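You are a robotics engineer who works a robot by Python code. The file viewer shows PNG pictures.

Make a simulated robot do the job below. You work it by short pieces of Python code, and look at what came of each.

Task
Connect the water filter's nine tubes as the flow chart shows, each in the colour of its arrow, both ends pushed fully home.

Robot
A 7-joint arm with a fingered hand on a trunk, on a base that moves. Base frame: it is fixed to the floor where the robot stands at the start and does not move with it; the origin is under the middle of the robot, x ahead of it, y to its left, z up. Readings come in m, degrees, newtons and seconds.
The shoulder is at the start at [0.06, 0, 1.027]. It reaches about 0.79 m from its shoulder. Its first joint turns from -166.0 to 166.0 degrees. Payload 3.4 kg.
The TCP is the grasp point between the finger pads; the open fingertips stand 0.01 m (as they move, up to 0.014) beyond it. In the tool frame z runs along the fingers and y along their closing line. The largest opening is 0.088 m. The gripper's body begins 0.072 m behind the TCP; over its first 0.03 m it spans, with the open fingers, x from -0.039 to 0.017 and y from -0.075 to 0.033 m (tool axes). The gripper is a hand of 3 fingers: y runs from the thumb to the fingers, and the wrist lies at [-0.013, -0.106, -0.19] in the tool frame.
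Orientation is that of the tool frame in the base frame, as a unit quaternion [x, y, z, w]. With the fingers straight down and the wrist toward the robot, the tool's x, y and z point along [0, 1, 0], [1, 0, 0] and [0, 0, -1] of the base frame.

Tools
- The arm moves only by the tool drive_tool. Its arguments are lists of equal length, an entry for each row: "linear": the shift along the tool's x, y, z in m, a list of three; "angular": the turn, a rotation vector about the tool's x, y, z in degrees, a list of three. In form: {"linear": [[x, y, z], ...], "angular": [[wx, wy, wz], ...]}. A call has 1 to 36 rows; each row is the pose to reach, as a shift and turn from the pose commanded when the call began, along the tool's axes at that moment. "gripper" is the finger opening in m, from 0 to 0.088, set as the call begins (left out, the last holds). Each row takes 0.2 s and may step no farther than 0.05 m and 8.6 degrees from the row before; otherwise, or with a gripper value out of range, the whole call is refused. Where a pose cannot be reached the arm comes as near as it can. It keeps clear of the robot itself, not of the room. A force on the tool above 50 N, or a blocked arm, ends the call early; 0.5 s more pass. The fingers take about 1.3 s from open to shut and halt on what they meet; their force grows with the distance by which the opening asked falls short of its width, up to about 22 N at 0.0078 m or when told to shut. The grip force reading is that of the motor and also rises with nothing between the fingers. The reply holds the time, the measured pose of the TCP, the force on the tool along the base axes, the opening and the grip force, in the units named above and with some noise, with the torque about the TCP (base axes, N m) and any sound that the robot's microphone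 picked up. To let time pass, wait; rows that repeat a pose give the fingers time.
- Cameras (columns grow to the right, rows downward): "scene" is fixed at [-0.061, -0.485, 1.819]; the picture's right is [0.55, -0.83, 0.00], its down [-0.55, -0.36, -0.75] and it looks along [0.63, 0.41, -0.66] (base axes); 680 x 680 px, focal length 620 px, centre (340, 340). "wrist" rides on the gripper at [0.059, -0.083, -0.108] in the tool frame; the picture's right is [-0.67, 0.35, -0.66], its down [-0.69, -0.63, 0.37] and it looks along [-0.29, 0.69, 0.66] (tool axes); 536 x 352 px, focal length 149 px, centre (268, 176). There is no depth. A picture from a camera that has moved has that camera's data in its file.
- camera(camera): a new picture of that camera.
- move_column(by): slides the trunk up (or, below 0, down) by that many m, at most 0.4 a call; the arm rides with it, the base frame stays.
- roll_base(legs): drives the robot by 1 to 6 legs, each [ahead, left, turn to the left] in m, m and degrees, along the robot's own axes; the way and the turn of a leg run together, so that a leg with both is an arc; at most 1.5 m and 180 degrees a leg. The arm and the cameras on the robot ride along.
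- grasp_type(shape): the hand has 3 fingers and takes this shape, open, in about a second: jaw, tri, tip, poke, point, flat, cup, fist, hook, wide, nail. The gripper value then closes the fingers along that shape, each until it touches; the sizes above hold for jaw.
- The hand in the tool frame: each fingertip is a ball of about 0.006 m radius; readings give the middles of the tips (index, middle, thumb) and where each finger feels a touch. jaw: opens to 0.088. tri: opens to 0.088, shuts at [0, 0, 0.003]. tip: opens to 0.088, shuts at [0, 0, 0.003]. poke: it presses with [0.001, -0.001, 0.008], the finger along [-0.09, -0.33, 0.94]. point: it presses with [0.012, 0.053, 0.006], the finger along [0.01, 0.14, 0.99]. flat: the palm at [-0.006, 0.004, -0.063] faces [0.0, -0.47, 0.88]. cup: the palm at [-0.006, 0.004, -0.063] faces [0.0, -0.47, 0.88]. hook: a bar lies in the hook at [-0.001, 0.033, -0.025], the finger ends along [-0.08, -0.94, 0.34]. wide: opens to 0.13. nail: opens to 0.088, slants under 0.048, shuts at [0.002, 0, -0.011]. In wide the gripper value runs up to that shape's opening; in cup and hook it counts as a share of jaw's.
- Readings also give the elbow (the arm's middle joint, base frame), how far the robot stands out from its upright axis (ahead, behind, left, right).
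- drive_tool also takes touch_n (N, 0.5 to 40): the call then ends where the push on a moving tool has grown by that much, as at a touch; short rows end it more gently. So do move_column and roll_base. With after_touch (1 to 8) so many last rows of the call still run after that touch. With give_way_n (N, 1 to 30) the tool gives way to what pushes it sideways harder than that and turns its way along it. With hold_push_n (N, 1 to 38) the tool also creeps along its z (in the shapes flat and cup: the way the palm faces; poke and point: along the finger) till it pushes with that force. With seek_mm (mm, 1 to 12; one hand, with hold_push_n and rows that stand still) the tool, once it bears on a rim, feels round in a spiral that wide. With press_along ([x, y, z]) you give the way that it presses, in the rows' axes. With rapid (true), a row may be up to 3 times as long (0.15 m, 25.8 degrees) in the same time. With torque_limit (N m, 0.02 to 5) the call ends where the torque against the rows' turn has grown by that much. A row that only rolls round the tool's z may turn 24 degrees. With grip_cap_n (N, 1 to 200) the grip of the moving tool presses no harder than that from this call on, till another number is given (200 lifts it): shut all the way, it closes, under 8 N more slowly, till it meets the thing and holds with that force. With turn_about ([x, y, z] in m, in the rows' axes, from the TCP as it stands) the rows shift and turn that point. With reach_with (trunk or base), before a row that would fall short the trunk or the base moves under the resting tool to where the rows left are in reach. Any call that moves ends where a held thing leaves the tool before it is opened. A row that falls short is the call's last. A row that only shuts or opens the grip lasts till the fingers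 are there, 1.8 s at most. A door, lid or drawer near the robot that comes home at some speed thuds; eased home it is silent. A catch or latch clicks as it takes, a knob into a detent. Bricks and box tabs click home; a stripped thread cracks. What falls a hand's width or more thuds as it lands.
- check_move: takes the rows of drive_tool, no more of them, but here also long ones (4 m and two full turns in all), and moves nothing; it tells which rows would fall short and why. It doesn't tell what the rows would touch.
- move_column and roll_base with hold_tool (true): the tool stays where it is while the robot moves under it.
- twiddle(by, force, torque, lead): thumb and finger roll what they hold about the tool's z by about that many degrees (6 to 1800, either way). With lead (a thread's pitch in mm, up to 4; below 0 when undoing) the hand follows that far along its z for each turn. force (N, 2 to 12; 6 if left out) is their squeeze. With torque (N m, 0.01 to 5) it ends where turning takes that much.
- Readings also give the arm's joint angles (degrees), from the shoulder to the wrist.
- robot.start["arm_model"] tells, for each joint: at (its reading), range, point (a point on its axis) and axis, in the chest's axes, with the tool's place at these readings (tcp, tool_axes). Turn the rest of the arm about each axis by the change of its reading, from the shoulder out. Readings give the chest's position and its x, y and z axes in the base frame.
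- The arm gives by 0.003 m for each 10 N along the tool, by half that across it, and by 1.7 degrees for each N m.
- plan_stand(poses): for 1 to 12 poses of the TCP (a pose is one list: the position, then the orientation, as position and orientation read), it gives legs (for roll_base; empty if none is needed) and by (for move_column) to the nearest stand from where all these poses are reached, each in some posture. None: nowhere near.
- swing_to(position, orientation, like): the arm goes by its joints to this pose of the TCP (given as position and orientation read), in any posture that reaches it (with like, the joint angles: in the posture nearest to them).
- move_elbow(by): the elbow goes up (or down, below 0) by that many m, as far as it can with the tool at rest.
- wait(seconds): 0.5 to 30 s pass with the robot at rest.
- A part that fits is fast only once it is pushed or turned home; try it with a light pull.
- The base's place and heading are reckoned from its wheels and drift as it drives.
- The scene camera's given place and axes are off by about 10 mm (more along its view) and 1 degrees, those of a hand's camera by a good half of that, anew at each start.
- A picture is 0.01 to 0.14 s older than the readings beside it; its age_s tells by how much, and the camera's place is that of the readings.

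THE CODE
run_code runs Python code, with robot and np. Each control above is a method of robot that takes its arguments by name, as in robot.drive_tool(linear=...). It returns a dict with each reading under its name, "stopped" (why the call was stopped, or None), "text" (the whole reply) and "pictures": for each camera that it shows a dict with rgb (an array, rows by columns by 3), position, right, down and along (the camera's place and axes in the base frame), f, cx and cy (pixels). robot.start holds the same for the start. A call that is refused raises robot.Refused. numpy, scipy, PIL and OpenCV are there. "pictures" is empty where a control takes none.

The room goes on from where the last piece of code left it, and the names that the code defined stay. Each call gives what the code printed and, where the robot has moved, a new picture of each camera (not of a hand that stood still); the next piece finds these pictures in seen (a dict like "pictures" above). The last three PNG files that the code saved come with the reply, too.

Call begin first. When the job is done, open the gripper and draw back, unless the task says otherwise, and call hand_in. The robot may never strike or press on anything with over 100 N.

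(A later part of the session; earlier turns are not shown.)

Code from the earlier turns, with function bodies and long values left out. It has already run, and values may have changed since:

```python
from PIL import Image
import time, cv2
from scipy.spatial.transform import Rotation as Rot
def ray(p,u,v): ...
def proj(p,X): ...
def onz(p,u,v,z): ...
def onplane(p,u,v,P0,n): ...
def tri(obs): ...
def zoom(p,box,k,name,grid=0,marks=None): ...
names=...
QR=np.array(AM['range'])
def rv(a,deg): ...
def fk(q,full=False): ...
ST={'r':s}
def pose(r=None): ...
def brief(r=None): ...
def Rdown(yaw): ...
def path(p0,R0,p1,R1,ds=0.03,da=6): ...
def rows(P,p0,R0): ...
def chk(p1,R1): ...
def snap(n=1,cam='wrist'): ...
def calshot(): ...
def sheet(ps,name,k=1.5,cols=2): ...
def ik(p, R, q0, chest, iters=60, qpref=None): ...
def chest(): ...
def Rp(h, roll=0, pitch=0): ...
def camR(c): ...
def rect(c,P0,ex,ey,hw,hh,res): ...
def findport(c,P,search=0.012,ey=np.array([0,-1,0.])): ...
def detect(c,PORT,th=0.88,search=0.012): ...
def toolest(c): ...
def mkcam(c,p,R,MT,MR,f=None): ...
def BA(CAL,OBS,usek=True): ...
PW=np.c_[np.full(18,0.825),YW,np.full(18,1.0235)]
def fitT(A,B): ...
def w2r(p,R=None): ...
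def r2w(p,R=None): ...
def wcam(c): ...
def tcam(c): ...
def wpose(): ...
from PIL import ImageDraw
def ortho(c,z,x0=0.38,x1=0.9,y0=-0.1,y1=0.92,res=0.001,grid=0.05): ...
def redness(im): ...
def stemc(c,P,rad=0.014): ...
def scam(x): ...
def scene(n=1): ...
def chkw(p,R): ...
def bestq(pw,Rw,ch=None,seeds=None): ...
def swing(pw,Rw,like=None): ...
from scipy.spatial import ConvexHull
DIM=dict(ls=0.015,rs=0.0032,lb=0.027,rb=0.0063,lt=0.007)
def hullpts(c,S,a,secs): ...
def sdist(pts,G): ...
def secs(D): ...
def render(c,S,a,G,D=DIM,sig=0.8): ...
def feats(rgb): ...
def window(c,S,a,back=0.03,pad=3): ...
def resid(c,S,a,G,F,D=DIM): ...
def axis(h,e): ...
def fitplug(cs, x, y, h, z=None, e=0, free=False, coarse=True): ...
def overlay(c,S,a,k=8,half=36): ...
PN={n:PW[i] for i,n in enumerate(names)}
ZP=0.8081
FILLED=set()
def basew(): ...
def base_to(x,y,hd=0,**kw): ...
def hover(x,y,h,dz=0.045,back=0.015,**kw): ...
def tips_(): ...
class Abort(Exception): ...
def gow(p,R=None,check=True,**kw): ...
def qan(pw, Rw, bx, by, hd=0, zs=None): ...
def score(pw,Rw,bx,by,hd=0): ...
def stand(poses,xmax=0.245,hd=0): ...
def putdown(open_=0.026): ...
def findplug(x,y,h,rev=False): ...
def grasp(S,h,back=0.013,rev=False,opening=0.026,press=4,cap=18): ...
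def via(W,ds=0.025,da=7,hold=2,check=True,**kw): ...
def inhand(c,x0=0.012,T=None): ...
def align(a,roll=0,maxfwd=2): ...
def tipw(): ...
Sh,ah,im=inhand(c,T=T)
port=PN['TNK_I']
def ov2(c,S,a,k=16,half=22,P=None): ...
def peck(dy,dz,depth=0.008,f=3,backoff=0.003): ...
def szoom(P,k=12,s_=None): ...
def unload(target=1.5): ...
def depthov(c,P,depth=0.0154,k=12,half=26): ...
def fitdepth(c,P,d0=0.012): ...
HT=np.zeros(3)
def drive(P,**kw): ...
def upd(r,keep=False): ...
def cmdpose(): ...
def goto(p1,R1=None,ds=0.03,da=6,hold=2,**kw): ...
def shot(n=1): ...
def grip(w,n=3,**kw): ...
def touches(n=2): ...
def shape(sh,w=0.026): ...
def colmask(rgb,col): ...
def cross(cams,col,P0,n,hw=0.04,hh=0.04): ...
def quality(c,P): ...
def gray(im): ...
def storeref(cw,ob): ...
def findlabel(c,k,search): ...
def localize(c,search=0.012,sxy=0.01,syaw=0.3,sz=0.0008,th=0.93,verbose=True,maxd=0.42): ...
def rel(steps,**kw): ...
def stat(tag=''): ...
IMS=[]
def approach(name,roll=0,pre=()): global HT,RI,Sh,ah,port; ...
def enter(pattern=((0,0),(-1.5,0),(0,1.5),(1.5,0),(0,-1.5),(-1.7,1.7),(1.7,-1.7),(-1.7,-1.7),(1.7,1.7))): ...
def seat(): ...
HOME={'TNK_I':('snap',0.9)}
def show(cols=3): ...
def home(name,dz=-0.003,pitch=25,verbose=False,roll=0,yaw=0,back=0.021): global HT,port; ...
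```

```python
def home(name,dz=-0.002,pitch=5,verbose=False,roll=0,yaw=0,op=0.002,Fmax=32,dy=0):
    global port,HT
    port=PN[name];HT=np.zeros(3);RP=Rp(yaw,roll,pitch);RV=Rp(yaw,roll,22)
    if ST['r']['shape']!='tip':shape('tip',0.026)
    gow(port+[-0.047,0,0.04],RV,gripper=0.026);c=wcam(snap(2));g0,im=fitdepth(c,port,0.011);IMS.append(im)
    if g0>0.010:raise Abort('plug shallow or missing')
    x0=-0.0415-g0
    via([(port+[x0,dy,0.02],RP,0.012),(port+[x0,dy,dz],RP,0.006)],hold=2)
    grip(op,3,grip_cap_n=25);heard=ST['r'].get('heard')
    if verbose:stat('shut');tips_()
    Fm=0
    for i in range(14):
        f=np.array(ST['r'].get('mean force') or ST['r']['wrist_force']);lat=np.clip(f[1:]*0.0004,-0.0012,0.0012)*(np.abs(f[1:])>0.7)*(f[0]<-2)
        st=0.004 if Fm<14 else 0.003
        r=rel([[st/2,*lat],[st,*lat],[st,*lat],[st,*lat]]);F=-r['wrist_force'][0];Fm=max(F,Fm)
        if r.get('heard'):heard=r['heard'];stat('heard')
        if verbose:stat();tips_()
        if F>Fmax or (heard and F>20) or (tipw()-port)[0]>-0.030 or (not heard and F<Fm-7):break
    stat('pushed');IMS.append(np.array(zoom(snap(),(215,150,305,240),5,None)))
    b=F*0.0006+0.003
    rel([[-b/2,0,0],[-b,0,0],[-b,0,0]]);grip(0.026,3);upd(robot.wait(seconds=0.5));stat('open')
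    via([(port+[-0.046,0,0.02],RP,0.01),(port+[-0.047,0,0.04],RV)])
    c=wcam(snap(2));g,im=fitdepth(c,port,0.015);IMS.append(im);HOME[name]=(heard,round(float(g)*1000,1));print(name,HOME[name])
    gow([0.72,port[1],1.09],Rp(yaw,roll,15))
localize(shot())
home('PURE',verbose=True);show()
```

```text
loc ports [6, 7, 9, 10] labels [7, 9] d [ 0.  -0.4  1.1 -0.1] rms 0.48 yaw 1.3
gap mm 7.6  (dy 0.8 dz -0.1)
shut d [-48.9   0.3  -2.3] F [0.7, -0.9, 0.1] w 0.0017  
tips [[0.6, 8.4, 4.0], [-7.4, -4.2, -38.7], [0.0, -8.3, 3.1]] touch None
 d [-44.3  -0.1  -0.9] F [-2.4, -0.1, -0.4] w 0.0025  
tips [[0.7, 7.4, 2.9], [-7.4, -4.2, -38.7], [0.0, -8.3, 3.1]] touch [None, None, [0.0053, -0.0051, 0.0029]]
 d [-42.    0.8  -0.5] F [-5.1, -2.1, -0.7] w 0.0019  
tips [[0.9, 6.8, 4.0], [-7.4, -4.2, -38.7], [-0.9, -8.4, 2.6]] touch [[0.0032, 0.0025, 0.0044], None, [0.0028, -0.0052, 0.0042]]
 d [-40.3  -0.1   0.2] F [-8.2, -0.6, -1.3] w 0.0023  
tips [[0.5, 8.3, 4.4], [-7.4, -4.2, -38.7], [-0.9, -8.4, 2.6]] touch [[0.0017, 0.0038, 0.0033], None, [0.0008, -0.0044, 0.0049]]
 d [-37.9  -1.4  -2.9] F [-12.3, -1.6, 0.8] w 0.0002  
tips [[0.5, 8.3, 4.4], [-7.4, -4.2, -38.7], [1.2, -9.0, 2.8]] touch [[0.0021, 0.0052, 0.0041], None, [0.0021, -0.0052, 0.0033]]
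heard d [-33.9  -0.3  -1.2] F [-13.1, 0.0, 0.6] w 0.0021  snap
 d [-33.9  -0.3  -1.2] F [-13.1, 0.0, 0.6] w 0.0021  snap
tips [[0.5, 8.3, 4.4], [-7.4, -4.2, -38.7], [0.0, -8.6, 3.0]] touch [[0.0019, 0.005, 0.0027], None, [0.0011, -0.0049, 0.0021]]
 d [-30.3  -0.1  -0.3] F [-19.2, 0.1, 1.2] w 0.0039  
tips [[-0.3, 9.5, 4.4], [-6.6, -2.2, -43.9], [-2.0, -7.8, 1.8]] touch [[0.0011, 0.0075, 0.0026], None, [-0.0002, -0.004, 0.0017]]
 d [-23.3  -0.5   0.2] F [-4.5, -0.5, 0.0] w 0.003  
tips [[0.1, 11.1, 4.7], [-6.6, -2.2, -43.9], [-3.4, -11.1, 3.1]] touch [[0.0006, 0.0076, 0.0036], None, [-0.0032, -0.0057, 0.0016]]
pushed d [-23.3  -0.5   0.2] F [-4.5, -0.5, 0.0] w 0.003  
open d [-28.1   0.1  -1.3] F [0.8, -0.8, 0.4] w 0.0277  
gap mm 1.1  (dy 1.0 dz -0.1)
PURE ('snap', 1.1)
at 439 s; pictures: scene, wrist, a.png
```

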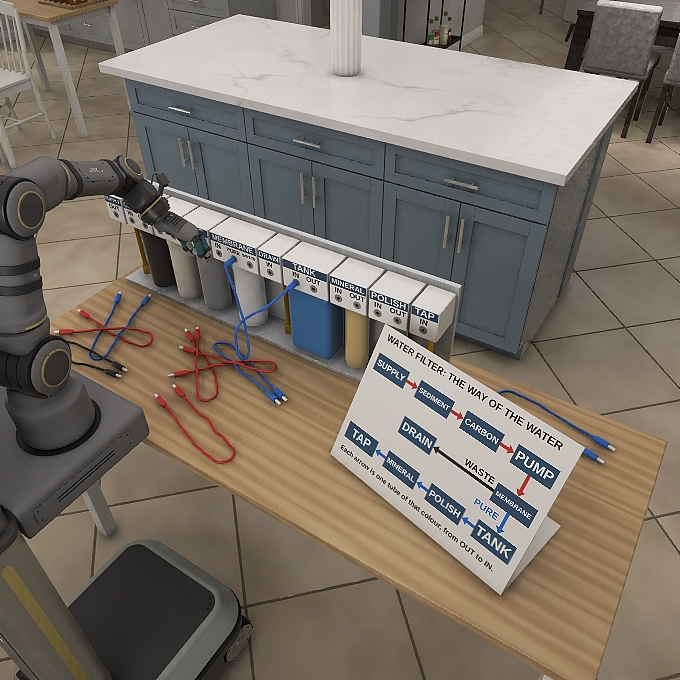

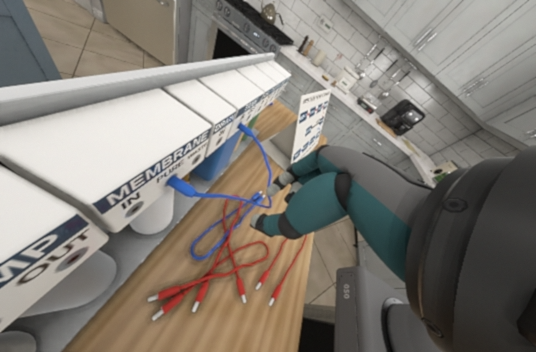

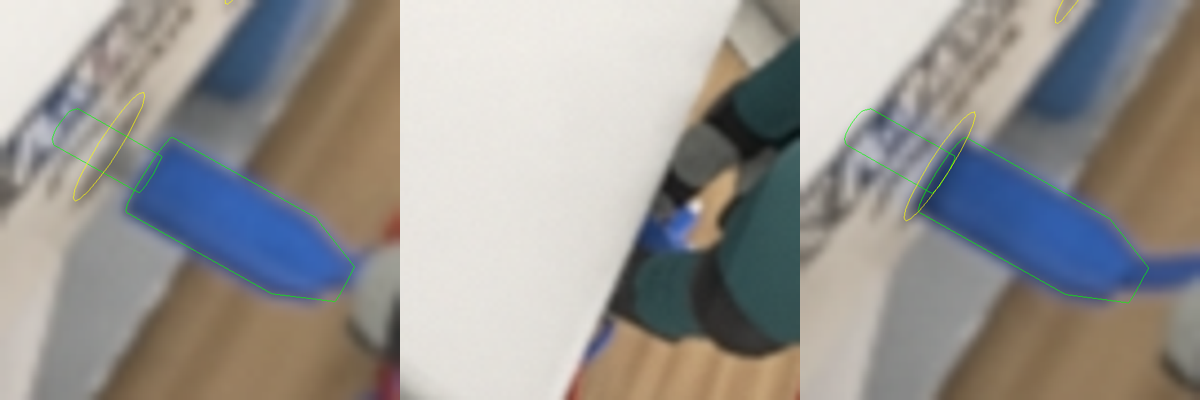

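```python
shape('tri')
via([([0.64,0.36,1.04],Rp(0)),([0.62,0.31,0.88],Rp(0))]);brief()
c1=wcam(shot(3))
via([([0.62,0.2,0.88],Rp(10))]);c2=wcam(shot(3));brief()
Image.fromarray(ortho(c1,ZP,0.55,0.82,0.14,0.55,0.0003)).save('a.png')
Image.fromarray(ortho(c2,ZP,0.62,0.82,0.1,0.45,0.0003)).save('b.png')
```

```text
t 444.9 p [0.6235 0.3164 0.8821] F [-0.4, -0.4, 0.6] w 0.0248 ff 0.0 q [-7.8, 24.9, 0.7, 128.7, -54.6, 47.5, 143.6] base [0.2382, 0.3719, 0.8] stop None
t 447.4 p [0.6239 0.2067 0.8813] F [-0.4, 0.7, 0.6] w 0.0248 ff 0.1 q [2.2, 23.7, -11.4, 132.1, -74.1, 30.4, 135.2] base [0.2382, 0.3719, 0.8] stop None
at 447 s; pictures: scene, wrist, a.png, b.png
```

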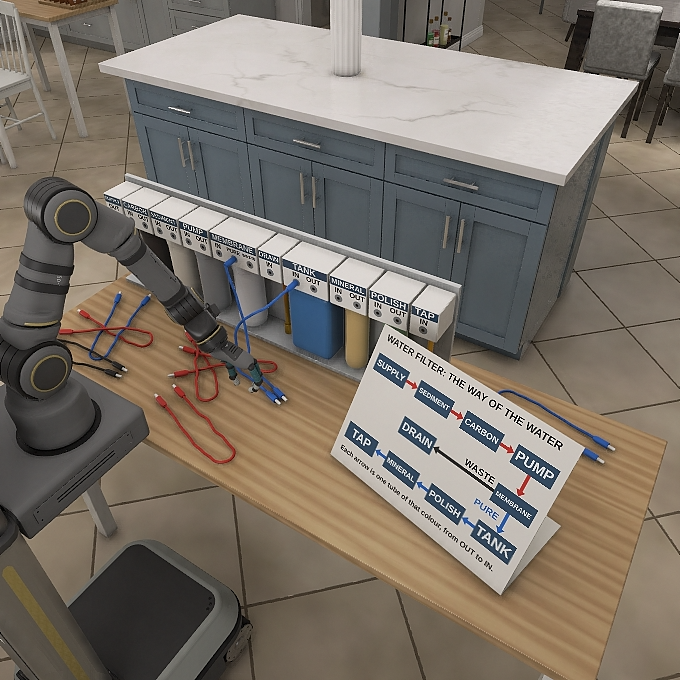

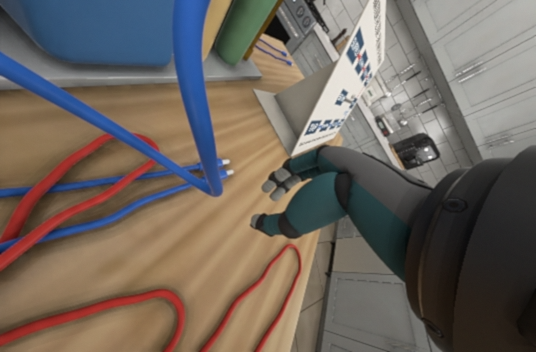

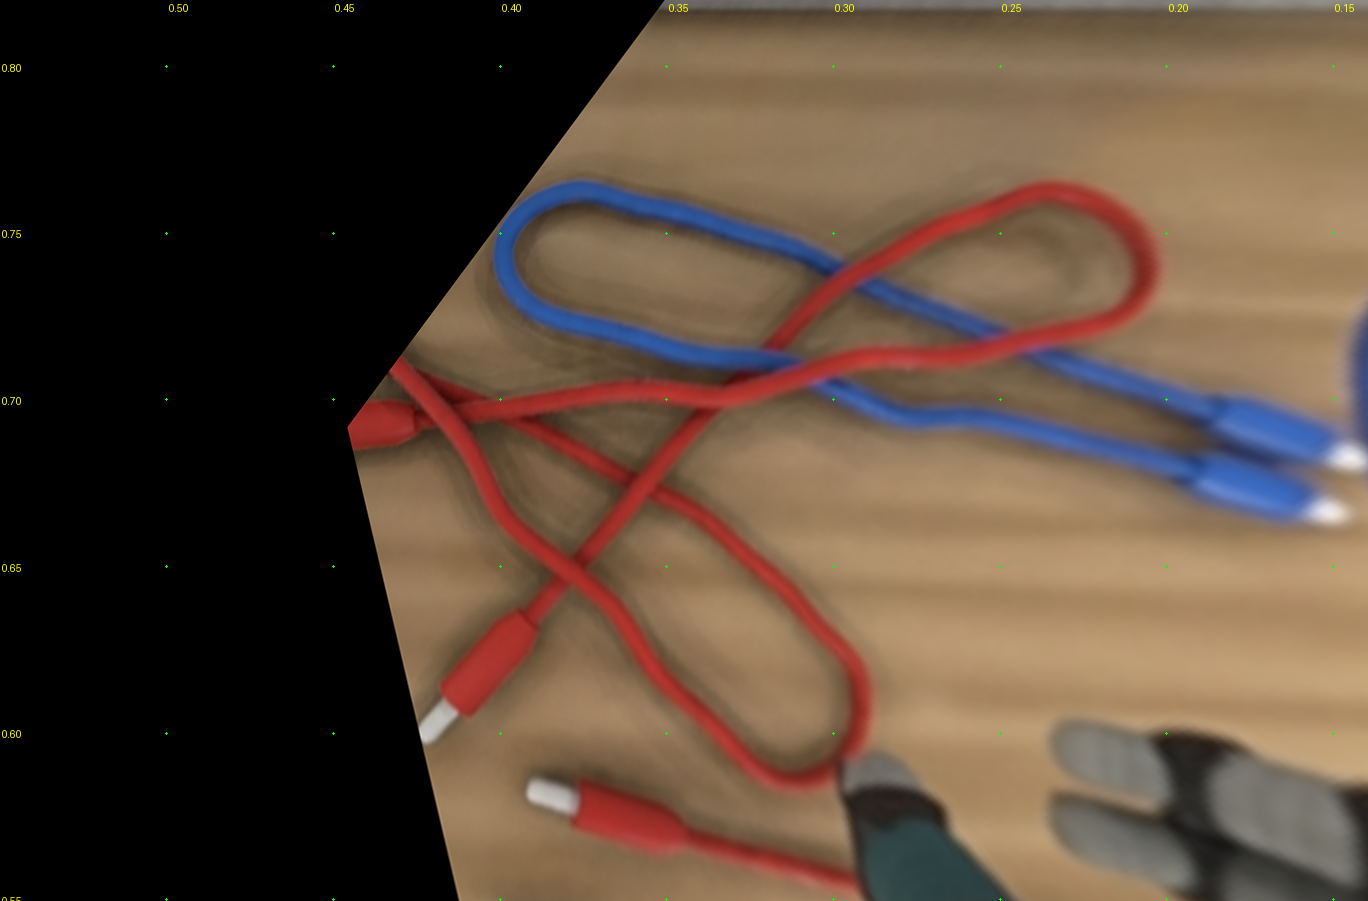

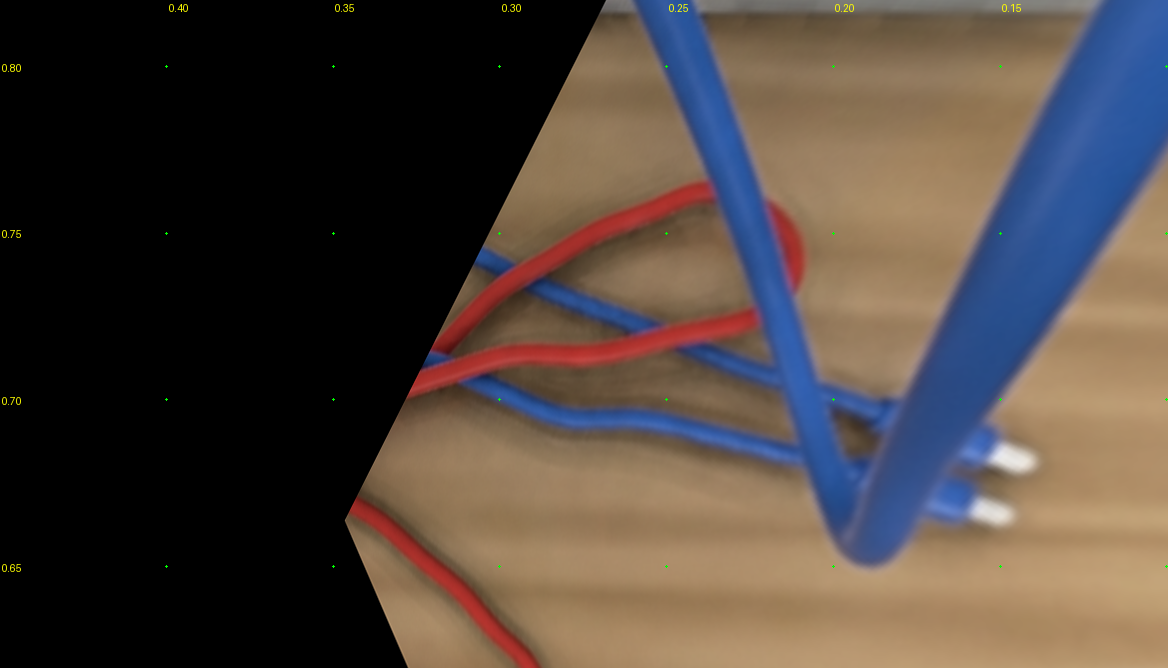

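```python
def findplug(x,y,h,rev=False,loc=False):
    if rev:gow(np.array([x,y,ZP+0.04])+axis(h,0)*0.024,Rp(h+180))
    else:hover(x,y,h,0.04,0.035)
    c=shot(2)
    if loc:localize(c)
    c=wcam(c);S,h,e,rm=fitplug([c],x,y,h);print('plug',S,round(h,1),round(rm,2));IMS.append(overlay(c,S,axis(h,e)))
    return S,h
def grasp(S,h,back=0.013,rev=False,opening=0.024,press=4,cap=18,side=0):
    R=Rp(h+180) if rev else Rp(h)
    P=np.array(S)-axis(h,0)*back+R[:,1]*side
    via([([P[0],P[1],0.84],R),([P[0],P[1],0.821],R,0.01)],gripper=opening,hold=3)
    gow([P[0],P[1],0.803],R,ds=0.002,touch_n=press,hold=0,check=False)
    dz=wpose()[0][2]-ZP;print('down err',((wpose()[0]-P)*1000).round(1))
    if dz>0.0045:
        gow([P[0],P[1],0.85],R);raise Abort('fingers landed on something')
    l=[[0,-side*k/3,0] for k in (1,2,3)]
    r=upd(robot.drive_tool(linear=l,angular=[[0,0,0]]*3,gripper=0.0,grip_cap_n=cap,hold_push_n=press))
    if r['finger_force']<cap*0.7:r=grip(0.0,3)
    print('shut',r['width'],r['finger_force'],((wpose()[0]-P)*1000).round(1),np.round(np.array([t or [0,0,0] for t in r.get('touch') or [None]*3])*1000,1).tolist())
    if not 0.005<r['width']<0.0135:
        grip(0.026,3);gow([P[0],P[1],0.85],R);raise Abort('bad grip')
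def putdown(open_=0.026):
    p,R=wpose();gow([p[0],p[1],0.82],R,ds=0.01);gow([p[0],p[1],0.805],R,ds=0.002,touch_n=1.5,hold=0,check=False);grip(open_,3)
    gow([p[0],p[1],0.86],R,ds=0.015)
via([([0.60,0.28,0.95],Rp(10)),([0.62,0.36,1.0],Rp(50))])
base_to(0.14,0.42)
swing([0.56,0.5,0.96],Rp(90));brief();localize(shot())
S,h=findplug(0.5605,0.533,-90,rev=True);brief()
c=wcam(snap());print(fitplug([c],0.537,0.529,-80))
show()
```

```text
base [ 0.145  0.417 -0.299] None
t 453.8 p [0.5581 0.5069 0.9608] F [0.4, 0.4, -0.1] w 0.0248 ff 0.0 q [-12.6, 0.6, 3.1, 141.1, -76.7, 9.5, 88.8] base [0.1452, 0.4144, 1.0] stop None
loc ports [3, 4, 5, 6, 7] labels [4, 5, 6, 7] d [ 0.2  1.3 -0.6 -0.1] rms 0.42 yaw 1.17
plug [0.56   0.5318 0.8081] -88.1 0.7
t 456.2 p [0.5583 0.5179 0.8489] F [0.8, -0.6, -0.3] w 0.0248 ff 0.0 q [0.3, 27.9, 17.8, 138.5, -143.3, 27.1, 154.0] base [0.1452, 0.4144, 1.0] stop None
(array([0.5371, 0.5273, 0.8081]), np.float64(-81.5203258000744), np.float64(-7.707892349763291e-05), np.float64(0.5610350816363533))
at 456 s; pictures: scene, wrist, a.png
```

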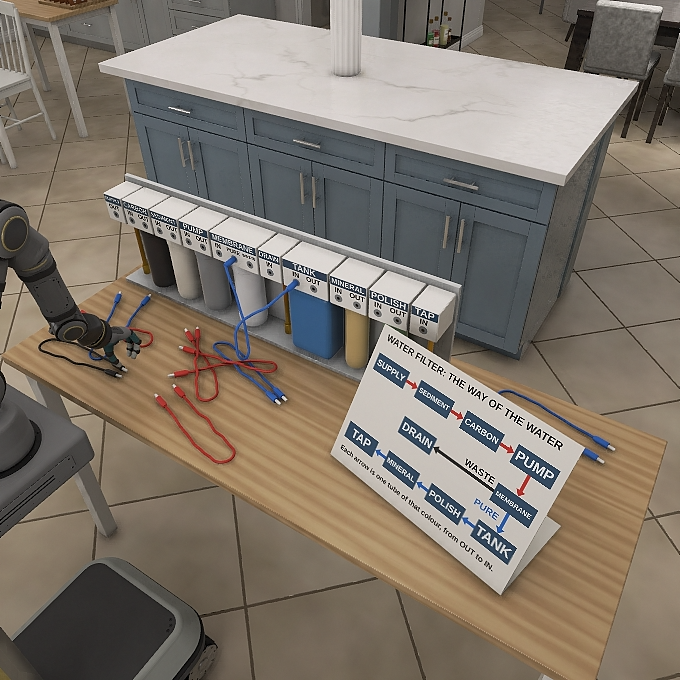

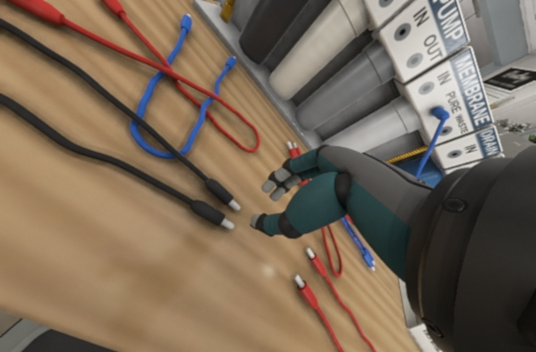

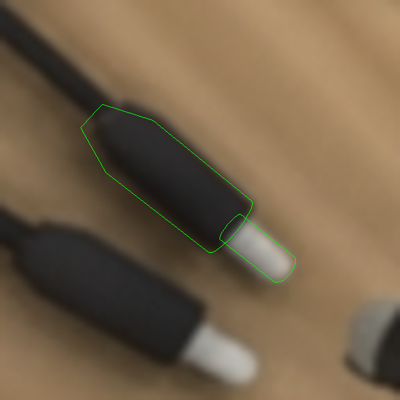

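```python
grasp(S,h,rev=True,side=0.006,cap=14,back=0.015)
p,R=wpose()
via([(p+[0,0,0.015],R,0.008),([0.60,0.53,0.826],Rp(185),0.01)])
putdown();brief()
via([([0.6,0.5,0.95],Rp(150))])
base_to(0.245,0.42)
via([([0.66,0.5,0.97],Rp(90)),([0.62,0.52,0.93],Rp(5))]);brief();localize(shot())
S,h=findplug(0.615,0.531,0);brief();show()
```

```text
down err [ 0.8 -0.8  1.2]
shut 0.0091 14.4 [-5.  -0.9  1.6] [[6.8, 7.3, 1.5], [-7.5, 5.7, 2.0], [0.4, -7.1, 1.8]]
t 471.4 p [0.5949 0.539  0.8576] F [0.0, 0.1, 0.6] w 0.0255 ff 0.1 q [15.0, 45.2, 19.9, 100.7, -146.9, -44.9, 58.8] base [0.1452, 0.4144, 1.0] stop None
base [0.243 0.421 0.027] None
Traceback (most recent call last):
  File "code58", line 8, in <module>
    via([([0.66,0.5,0.97],Rp(90)),([0.62,0.52,0.93],Rp(5))]);brief();localize(shot())
    ~~~^^^^^^^^^^^^^^^^^^^^^^^^^^^^^^^^^^^^^^^^^^^^^^^^^^^^^
  File "code30", line 17, in via
    if not t.startswith('every'):raise Abort(t)
                                 ^^^^^^^^^^^^^^
Abort: would fall short: row 14, 15, 16, 17, 18, 19, 20, 21, 22, 23 (row 14: joint 7 at its end (1 is at the shoulder); short by 0.004 m and 6.0 degrees; another posture of the arm reaches the last pose; with reach_with the robot looks for a place from which the rows are in reach)
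fingertips at the last pose, as now bent (base frame): [[0.626, 0.511, 0.928], [0.611, 0.51, 0.928], [0.615, 0.548, 0.928]]
at 474 s; pictures: scene, wrist
```

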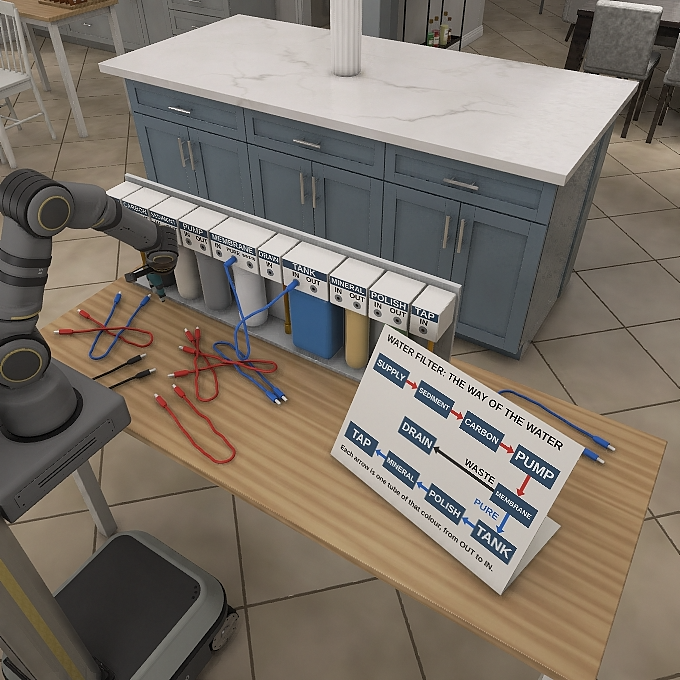

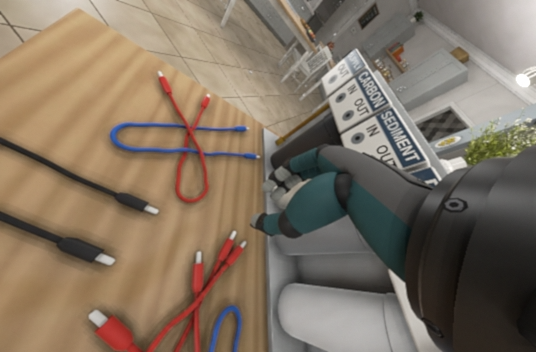

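```python
c=shot();localize(c);c=wcam(c);A=ortho(c,ZP,0.33,0.83,0.3,0.9,0.0008)
swing([0.64,0.55,0.99],Rp(70));brief()
c=wcam(shot());B=ortho(c,ZP,0.33,0.83,0.3,0.9,0.0008)
sheet([A,B],'a.png',1,2)
```

```text
loc ports [0, 1, 2, 3] labels [1, 2, 3] d [-0.4 -0.6 -0.7  0.2] rms 0.37 yaw 1.32
t 477.7 p [0.6365 0.5594 0.9892] F [-0.4, -0.6, -0.9] w 0.0256 ff 0.0 q [59.7, -28.5, 86.2, 135.1, -0.4, 22.3, 52.5] base [0.2422, 0.4228, 1.2] stop None
at 478 s; pictures: scene, wrist, a.png
```

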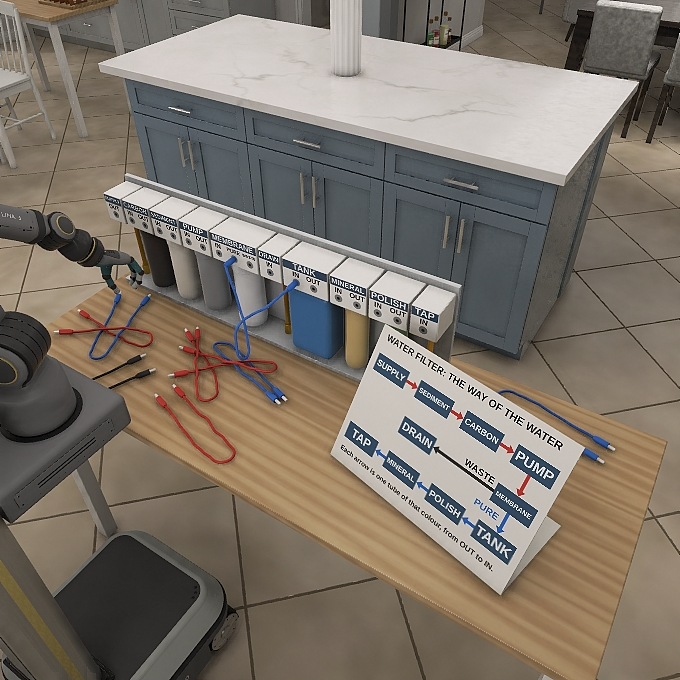

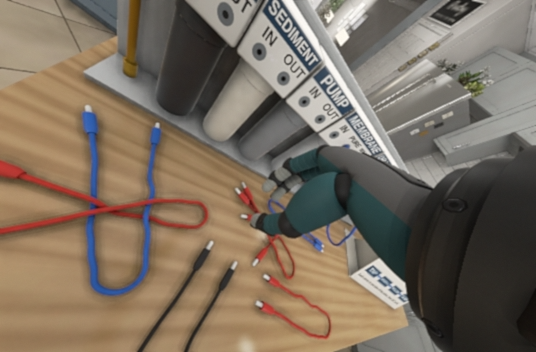

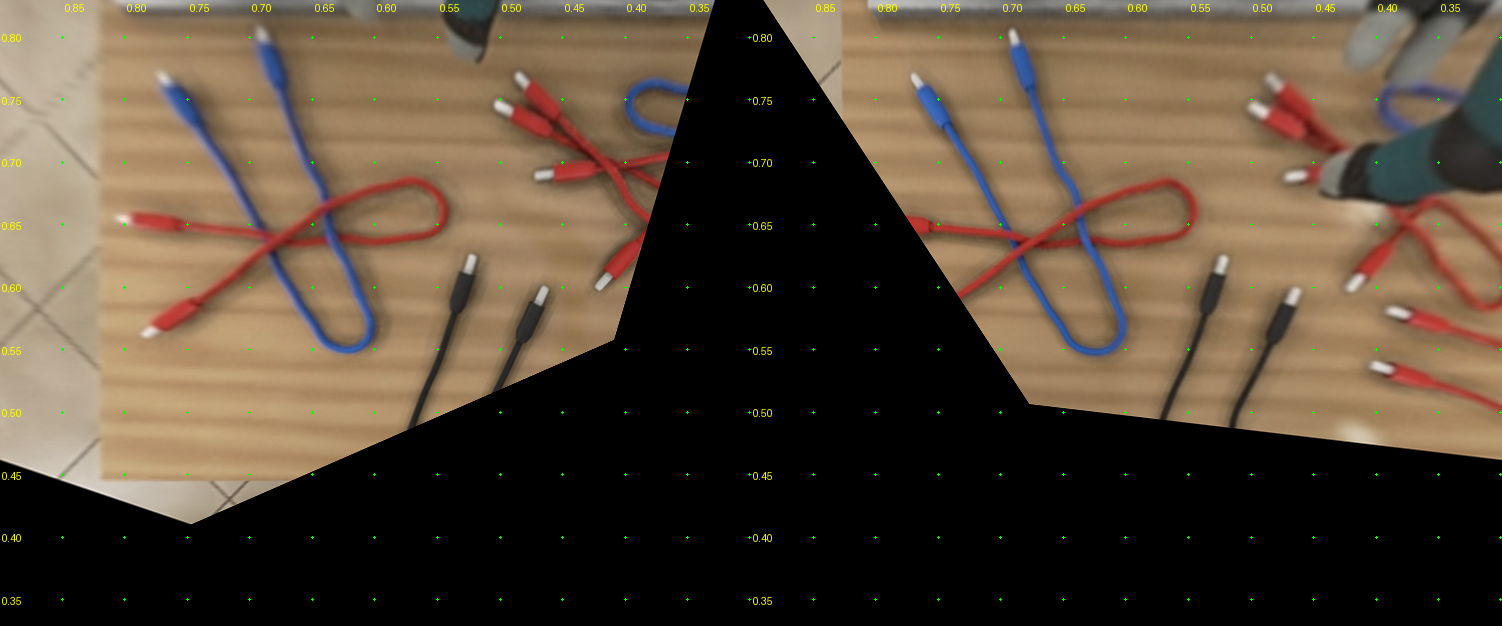

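```python
def ik6(pw,Rw,q3=0,ch=None):
    p,R=w2r(pw,Rw);ch=ch or chest();Rc=rv([0,0,1],ch[3]);pl=Rc.T@(p-np.array(ch[:3]));Rl=Rc.T@R
    wr=pl+Rl@np.array([-0.013,-0.106,-0.19])-[0.06,0,0];a=-np.degrees(np.arctan2(wr[1],wr[0]));best=None
    for q5,q6,q7 in ((0,50,0),(-50,60,120),(50,60,-120),(-120,40,130),(120,40,-130)):
        q=np.array([a+0.5*q3,25,q3,95,q5,q6,q7],float);idx=[0,1,3,4,5,6]
        for it in range(25):
            pp,RR,pts,axs=fk(q,True);e=np.r_[pl-pp,0.25*cv2.Rodrigues(Rl@RR.T)[0].ravel()]
            if np.linalg.norm(e)<2e-4:break
            J=np.vstack([np.cross(axs,pp-pts).T,0.25*axs.T])[:,idx];dq=np.linalg.solve(J.T@J+1e-4*np.eye(6),J.T@e);m=np.abs(dq).max()
            q[idx]+=np.degrees(dq*min(1,0.4/m));q=np.clip(q,QR[:,0],QR[:,1])
        if np.linalg.norm(e)<0.002 and q[5]>0:return q
    return None
def swing(pw,Rw,like=None):
    if like is None:
        C=[(np.min(np.minimum(q-QR[:,0],QR[:,1]-q)[[0,1,2,4,5,6]].clip(0,45))+min(q[5],25)-0.25*abs(q3),q) for q3 in (0,-25,25,-45,45) for q in [ik6(pw,Rw,q3)] if q is not None]
        if not C:raise Abort('no posture')
        like=max(C,key=lambda t:t[0])[1]
    p,R=w2r(pw,Rw)
    r=upd(robot.swing_to(position=list(map(float,p)),orientation=list(map(float,Rot.from_matrix(R).as_quat())),like=list(map(float,like))))
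    if r['stopped']:raise Abort(r['stopped'])
    return r
base_to(0.235,0.47)
for q3 in (0,-25,-45):print(ik6([0.573,0.475,0.81],Rp(-23),q3))
swing([0.58,0.48,0.96],Rp(-10));brief();localize(shot())
S,h=findplug(0.585,0.470,-23);brief()
grasp(S,h)
p,R=wpose()
approach('DRAIN',pre=[(p+[0,0,0.02],R,0.01),([0.63,0.42,0.95],Rp(-15)),([0.66,0.32,1.03],Rp(-5))]);brief()
show()
```

```text
base [0.236 0.471 0.077] None
[-19.0713  41.5657   0.     121.2858 -35.7526  49.9149 163.4705]
[-43.6476  45.3551 -25.     121.3026 -11.7256  43.8442 144.7885]
[-63.152   56.0497 -45.     121.3042  16.7675  44.5633 121.8719]
t 482.0 p [0.5779 0.4867 0.9601] F [-0.7, -0.3, -0.4] w 0.0256 ff 0.1 q [-18.7, 11.0, 3.3, 128.6, -34.6, 66.5, 143.5] base [0.235, 0.47, 1.4] stop None
localize: too few 0
plug [0.5857 0.4701 0.8081] -28.3 0.68
t 484.6 p [0.5522 0.4924 0.849 ] F [-0.1, 0.5, 0.0] w 0.0256 ff 0.0 q [-23.8, 32.5, -1.4, 126.8, -30.8, 53.4, 161.4] base [0.235, 0.47, 1.4] stop None
down err [0.4 1.2 2.5]
shut 0.0084 18.3 [-0.   1.7  2.3] [[7.0, 5.6, 4.3], [-8.3, 5.0, 3.2], [0.5, -8.2, 2.7]]
loc ports [10, 12] labels [10, 11, 12] d [0.8 1.3 1.  0.2] rms 0.36 yaw 1.51
inhand: back 12.2 y -0.7 z 2.2 yaw -1.3 pitch -5.1 score 0.11 tip [27.5 -1.3 -0.2] touch [-0.8  2.8 -1.1 -2.7]
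t 496.7 p [0.7588 0.2854 1.0225] F [0.1, 0.6, -0.1] w 0.0081 ff 17.5 q [1.5, 31.1, -13.3, 86.1, -34.3, 59.4, 94.2] base [0.235, 0.47, 1.4] stop None
at 497 s; pictures: scene, wrist, a.png
```

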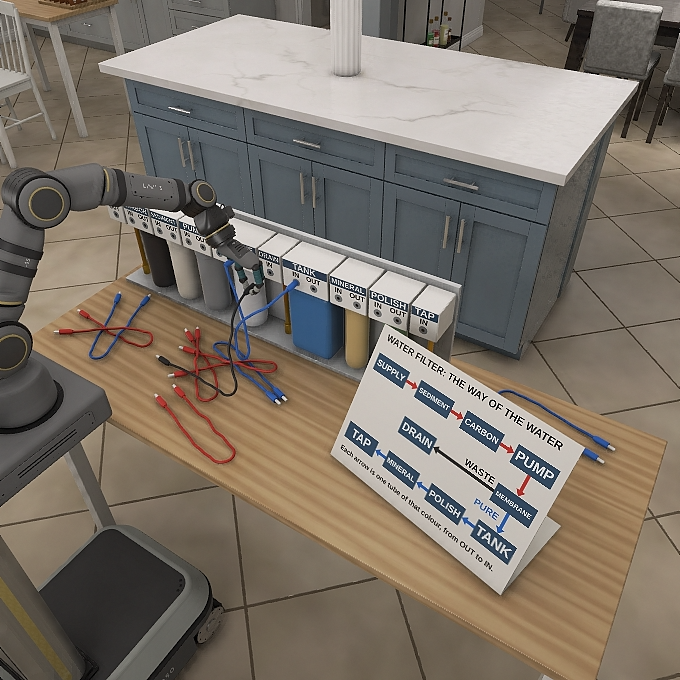

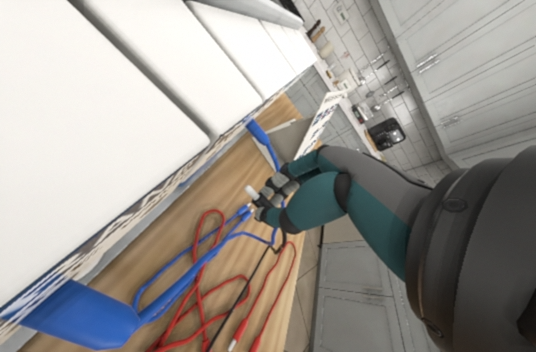

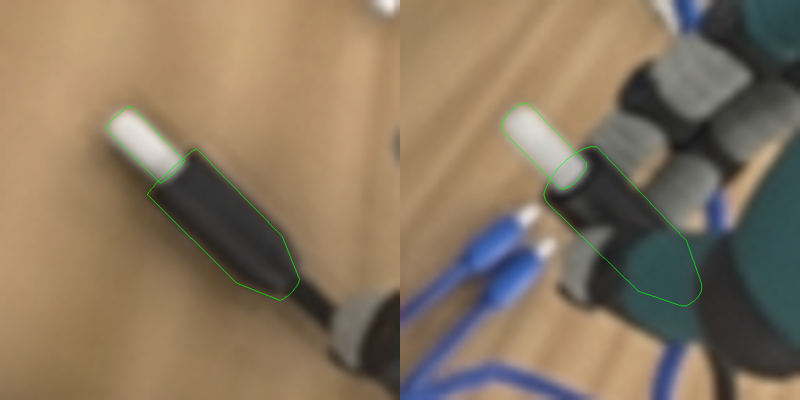

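```python
def latc():
    f=np.array(ST['r'].get('mean force') or ST['r']['wrist_force']);return np.clip(f[1:]*0.0004,-0.0012,0.0012)*(np.abs(f[1:])>0.7)*(f[0]<-1.5)
def seat():
    for i in range(6):
        if ST['r']['wrist_force'][0]<-10 or (tipw()-port)[0]>0.012:break
        lat=latc();rel([[0.0015,*lat],[0.003,*lat],[0.003,*lat],[0.003,*lat]])
    stat('seated');lat=latc()
    F=-ST['r']['wrist_force'][0];rel([[-max(0.001,F*0.00045),*lat]]*2)
    grip(0.026,2);p,R=wpose();rel([[-0.003,0,0]]*2)
    via([(p+[-0.006,0,0.025],R,0.01),(port+[-0.05,0,0.045],Rp(0,0,15))]);FILLED.add([n for n in names if PN[n] is port][0])
def home(name,dz=-0.002,pitch=5,verbose=False,roll=0,yaw=0,op=0.002,Fmax=28,dy=0):
    global port,HT
    port=PN[name];HT=np.zeros(3);RP=Rp(yaw,roll,pitch);RV=Rp(yaw,roll,22)
    if ST['r']['shape']!='tip':shape('tip',0.026)
    gow(port+[-0.047,0,0.04],RV,gripper=0.026);c=wcam(snap(2));g0,im=fitdepth(c,port,0.011);IMS.append(im)
    if g0>0.010:raise Abort('plug shallow or missing')
    x0=-0.0415-g0
    via([(port+[x0,dy,0.02],RP,0.012),(port+[x0,dy,dz],RP,0.006)],hold=2)
    grip(op,3,grip_cap_n=25);heard=ST['r'].get('heard');Fm=0;log=[]
    for i in range(14):
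        lat=latc();st=0.004 if Fm<12 else 0.0025
        r=rel([[st/2,*lat],[st,*lat],[st,*lat],[st,*lat]]);F=-r['wrist_force'][0];Fm=max(F,Fm)
        log.append((round(float((tipw()-port)[0])*1000),r['wrist_force'],r.get('heard') or ''))
        if r.get('heard'):heard=r['heard']
        if F>Fmax or (heard and F>14) or (tipw()-port)[0]>-0.029 or F<Fm-7:break
    print(log if verbose or not heard else log[-3:])
    b=F*0.0006+0.003
    rel([[-b/2,0,0],[-b,0,0],[-b,0,0]]);grip(0.026,3);upd(robot.wait(seconds=0.5))
    via([(port+[-0.046,0,0.02],RP,0.01),(port+[-0.047,0,0.04],RV)])
    c=wcam(snap(2));g,im=fitdepth(c,port,0.015);IMS.append(im);HOME[name]=(heard,round(float(g)*1000,1));print(name,HOME[name])
    gow([0.72,port[1],1.09],Rp(yaw,roll,15))
RI=align(ah,0,3)
enter();seat();home('DRAIN');show()
```

```text
try [0. 0.] d [ 6.6 -2.5  0.1] F [-2.1, -0.8, -0.1] w 0.007 stop 
seated d [ 9.8 -2.7 -1.1] F [-10.6, 0.3, 0.9] w 0.0085  
gap mm 5.8  (dy 1.6 dz -0.1)
[(-43, [-5.1, -0.6, 0.0], ''), (-41, [-6.9, -1.8, 1.1], ''), (-37, [-7.6, -0.7, 0.5], ''), (-32, [-7.2, -0.5, 0.7], ''), (-28, [-7.1, -0.5, 0.8], '')]
gap mm 6.2  (dy 0.7 dz -0.1)
DRAIN (None, 6.2)
at 532 s; pictures: scene, wrist, a.png
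```

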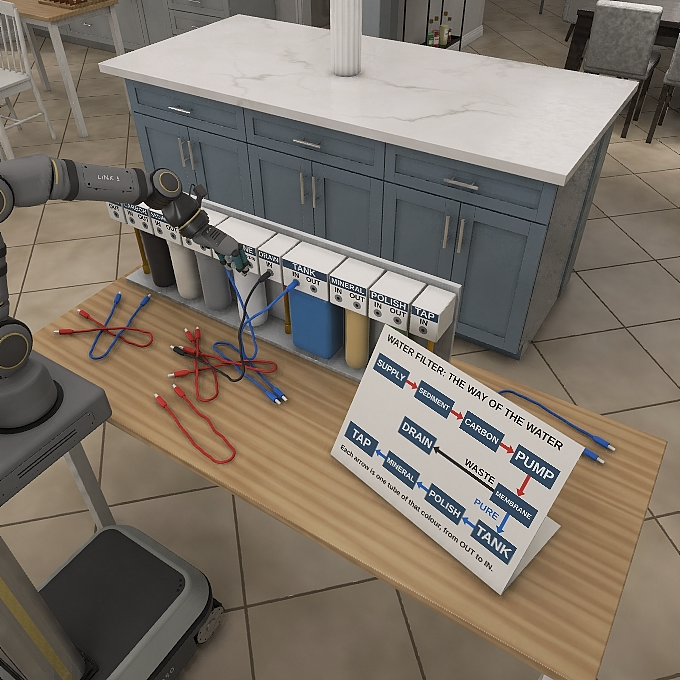

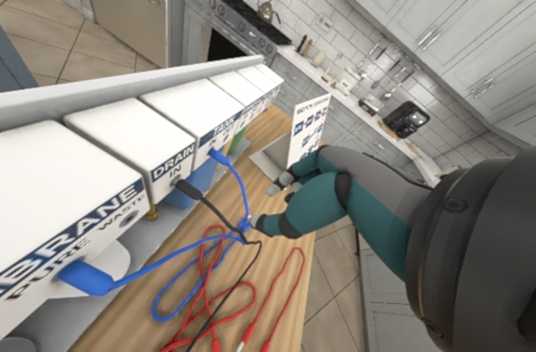

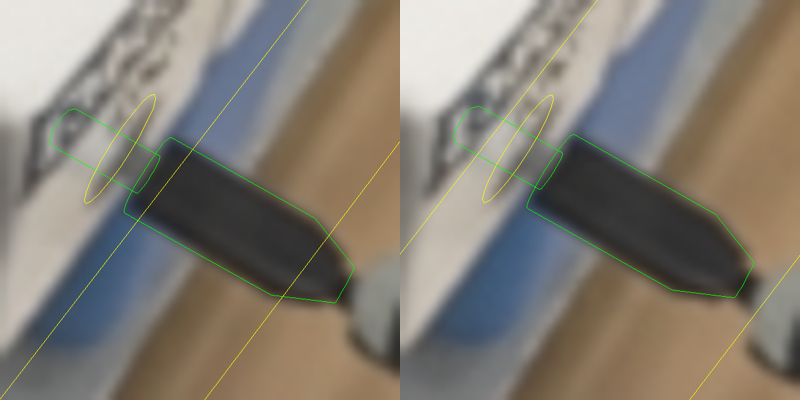

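```python
def home(name,dz=-0.002,pitch=5,verbose=False,roll=0,yaw=0,Fmax=28,dy=0,out=None):
    global port,HT
    port=PN[name];HT=np.zeros(3);RP=Rp(yaw,roll,pitch);RV=Rp(yaw,roll,22)
    if ST['r']['shape']!='tip':shape('tip',0.026)
    gow(port+[-0.047,0,0.04],RV,gripper=0.026);c=wcam(snap(2));g0,im=fitdepth(c,port,0.011);IMS.append(im)
    if g0>0.010:raise Abort('plug shallow or missing')
    x0=-0.040-g0
    via([(port+[x0,dy,0.02],RP,0.012),(port+[x0,dy,dz],RP,0.006)],hold=2)
    grip(0.0,2,grip_cap_n=9);heard=ST['r'].get('heard');Fm=0;log=[];F=0
    for i in range(14):
        lat=latc();st=0.004 if Fm<12 else 0.0025
        ft=np.array(ST['r']['fingertips'])
        if ft[0,1]<ft[2,1]-0.002:log.append('crossed');break
        r=rel([[st/2,*lat],[st,*lat],[st,*lat],[st,*lat]],grip_cap_n=9 if Fm<4 else 20);F=-r['wrist_force'][0];Fm=max(F,Fm)
        log.append((round(float((tipw()-port)[0])*1000),r['wrist_force'],r['width'],r.get('heard') or ''))
        if r.get('heard'):heard=r['heard']
        if F>Fmax or (heard and F>14) or (tipw()-port)[0]>-0.029 or F<Fm-7:break
    print(log if verbose or not heard else log[-3:])
    b=max(F,0)*0.0005+0.001
    rel([[-b/2,0,0],[-b,0,0]],grip_cap_n=9);grip(0.026,3);upd(robot.wait(seconds=0.5))
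    via([(port+[-0.046,0,0.02],RP,0.01),(port+[-0.047,0,0.04],RV)])
    c=wcam(snap(2));g,im=fitdepth(c,port,0.015);IMS.append(im);HOME[name]=(heard,round(float(g)*1000,1));print(name,HOME[name])
    gow(out or [0.72,port[1],1.09],Rp(yaw,roll,15))
def ov2(c,S,a,k=16,half=22,P=None):
    u=proj(c,S-a*0.01);box=(int(u[0])-half,int(u[1])-half,int(u[0])+half,int(u[1])+half)
    im=zoom(c,box,k,None);d=ImageDraw.Draw(im)
    pts=hullpts(c,S,a,secs(DIM)[1]);pts=pts[ConvexHull(pts).vertices]
    q=[tuple((p-box[:2])*k) for p in pts];d.line(q+q[:1],fill=(0,255,0))
    Q=PW[np.argmin(np.abs(PW[:,1]-S[1]))]
    pts=hullpts(c,Q,np.array([1.,0,0]),[(0,0.0095)]);q=[tuple((p-box[:2])*k) for p in pts];d.line(q+q[:1],fill=(255,255,0))
    return np.array(im)
localize(shot())
home('DRAIN',verbose=True);show()
```

```text
loc ports [9] labels [9, 10, 11] d [-1.  -0.5 -0.2 -0.1] rms 0.28 yaw 1.46
gap mm 4.6  (dy 1.1 dz -0.1)
[(-43, [-6.6, -1.4, 1.3], 0.0, ''), (-43, [-10.8, -0.5, 0.8], 0.0, ''), (-38, [-12.1, 0.3, -0.2], 0.0, 'snap'), (-37, [-15.0, -0.8, 1.6], 0.0, '')]
gap mm 0.2  (dy 0.2 dz 0.0)
DRAIN ('snap', 0.2)
at 547 s; pictures: scene, wrist, a.png
```

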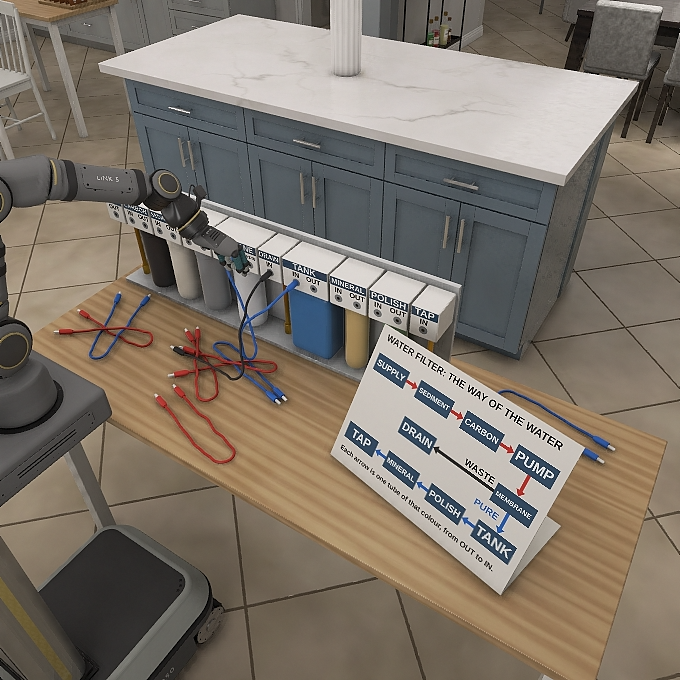

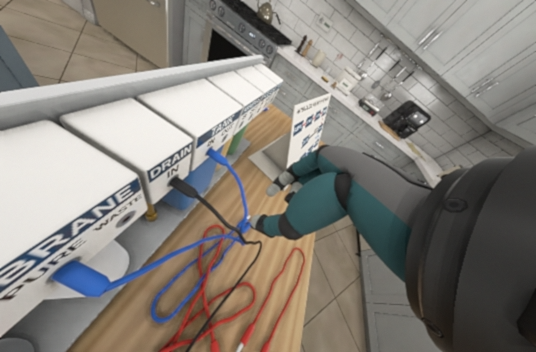

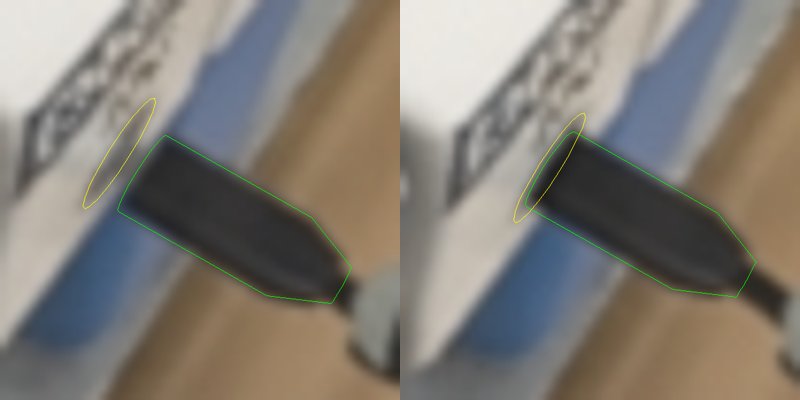

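```python
shape('tri')
via([([0.66,0.4,1.06],Rp(30)),([0.66,0.44,0.93],Rp(70))]);brief()
c=shot(2);localize(c);c1=wcam(c)
Image.fromarray(ortho(c1,ZP,0.55,0.82,0.25,0.62,0.0004)).save('a.png')
```

```text
t 553.1 p [0.6558 0.4499 0.9311] F [0.5, 1.0, 0.2] w 0.0268 ff 0.0 q [-11.3, 7.2, -12.6, 141.7, -112.2, 10.8, 128.7] base [0.235, 0.47, 1.4] stop None
loc ports [6, 7] labels [7, 8, 9, 10, 11] d [ 0.  -0.6 -0.5 -0.1] rms 0.38 yaw 1.39
at 554 s; pictures: scene, wrist, a.png
```

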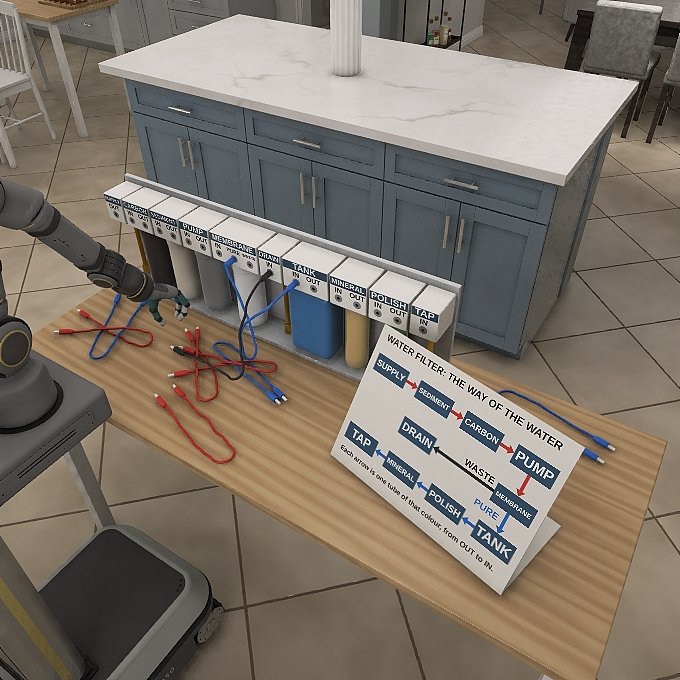

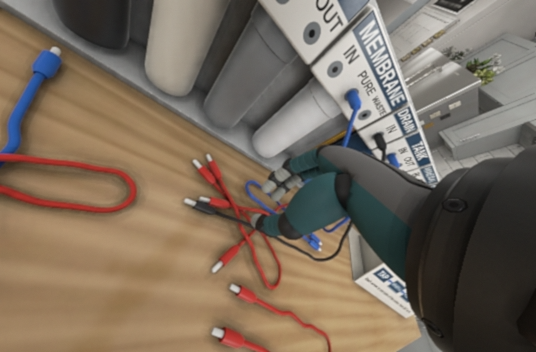

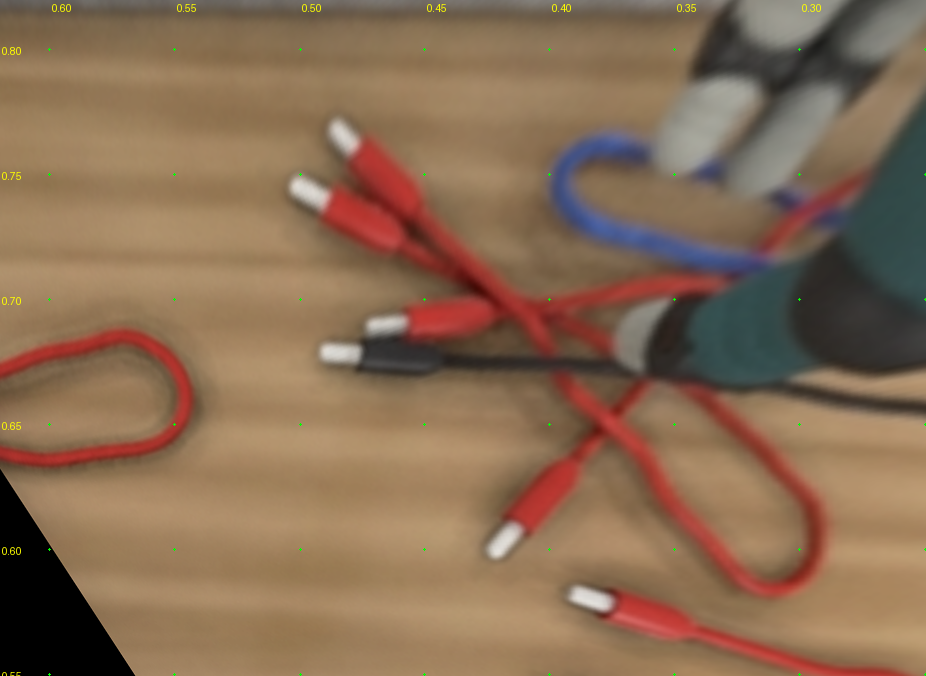

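```python
def sweep(pts,h=90,z=0.8035):
    R=Rp(h);off=R@np.array([0.001,-0.001,0.008])
    if ST['r']['shape']!='poke':upd(robot.grasp_type(shape='poke'),True)
    P=[np.array([*p,z])-off for p in pts]
    via([(P[0]+[0,0,0.04],R),(P[0]+[0,0,0.018],R,0.01)],hold=3)
    r=gow(P[0],R,ds=0.003,touch_n=2,hold=1,check=False);print('down',(wpose()[0]-P[0]).round(4),bool(r['stopped']),r['fingertips'])
    dz=max(0,wpose()[0][2]-P[0][2]+0.001) if r['stopped'] else 0
    via([(p+[0,0,dz],R,0.008) for p in P[1:]],hold=2,check=False)
    via([(P[-1]+[0,0,0.05],R,0.012)],check=False)
sweep([(0.696,0.484),(0.672,0.478),(0.645,0.468)],h=75)
shape('tri')
gow([0.645,0.42,0.89],Rp(80));c=wcam(shot(2));brief()
Image.fromarray(ortho(c,ZP,0.58,0.78,0.36,0.58,0.0004)).save('a.png')
```

```text
down [-0.0005 -0.0007  0.0003] False [[0.0024, 0.0008, 0.003], [-0.0072, -0.0033, -0.0407], [0.0049, -0.0019, -0.0346]]
t 567.7 p [0.6423 0.429  0.8888] F [1.1, 0.7, -0.5] w 0.026 ff 0.0 q [50.1, 19.2, 39.6, 144.1, -152.3, 18.5, 144.3] base [0.235, 0.47, 1.4] stop None
at 568 s; pictures: scene, wrist, a.png
```

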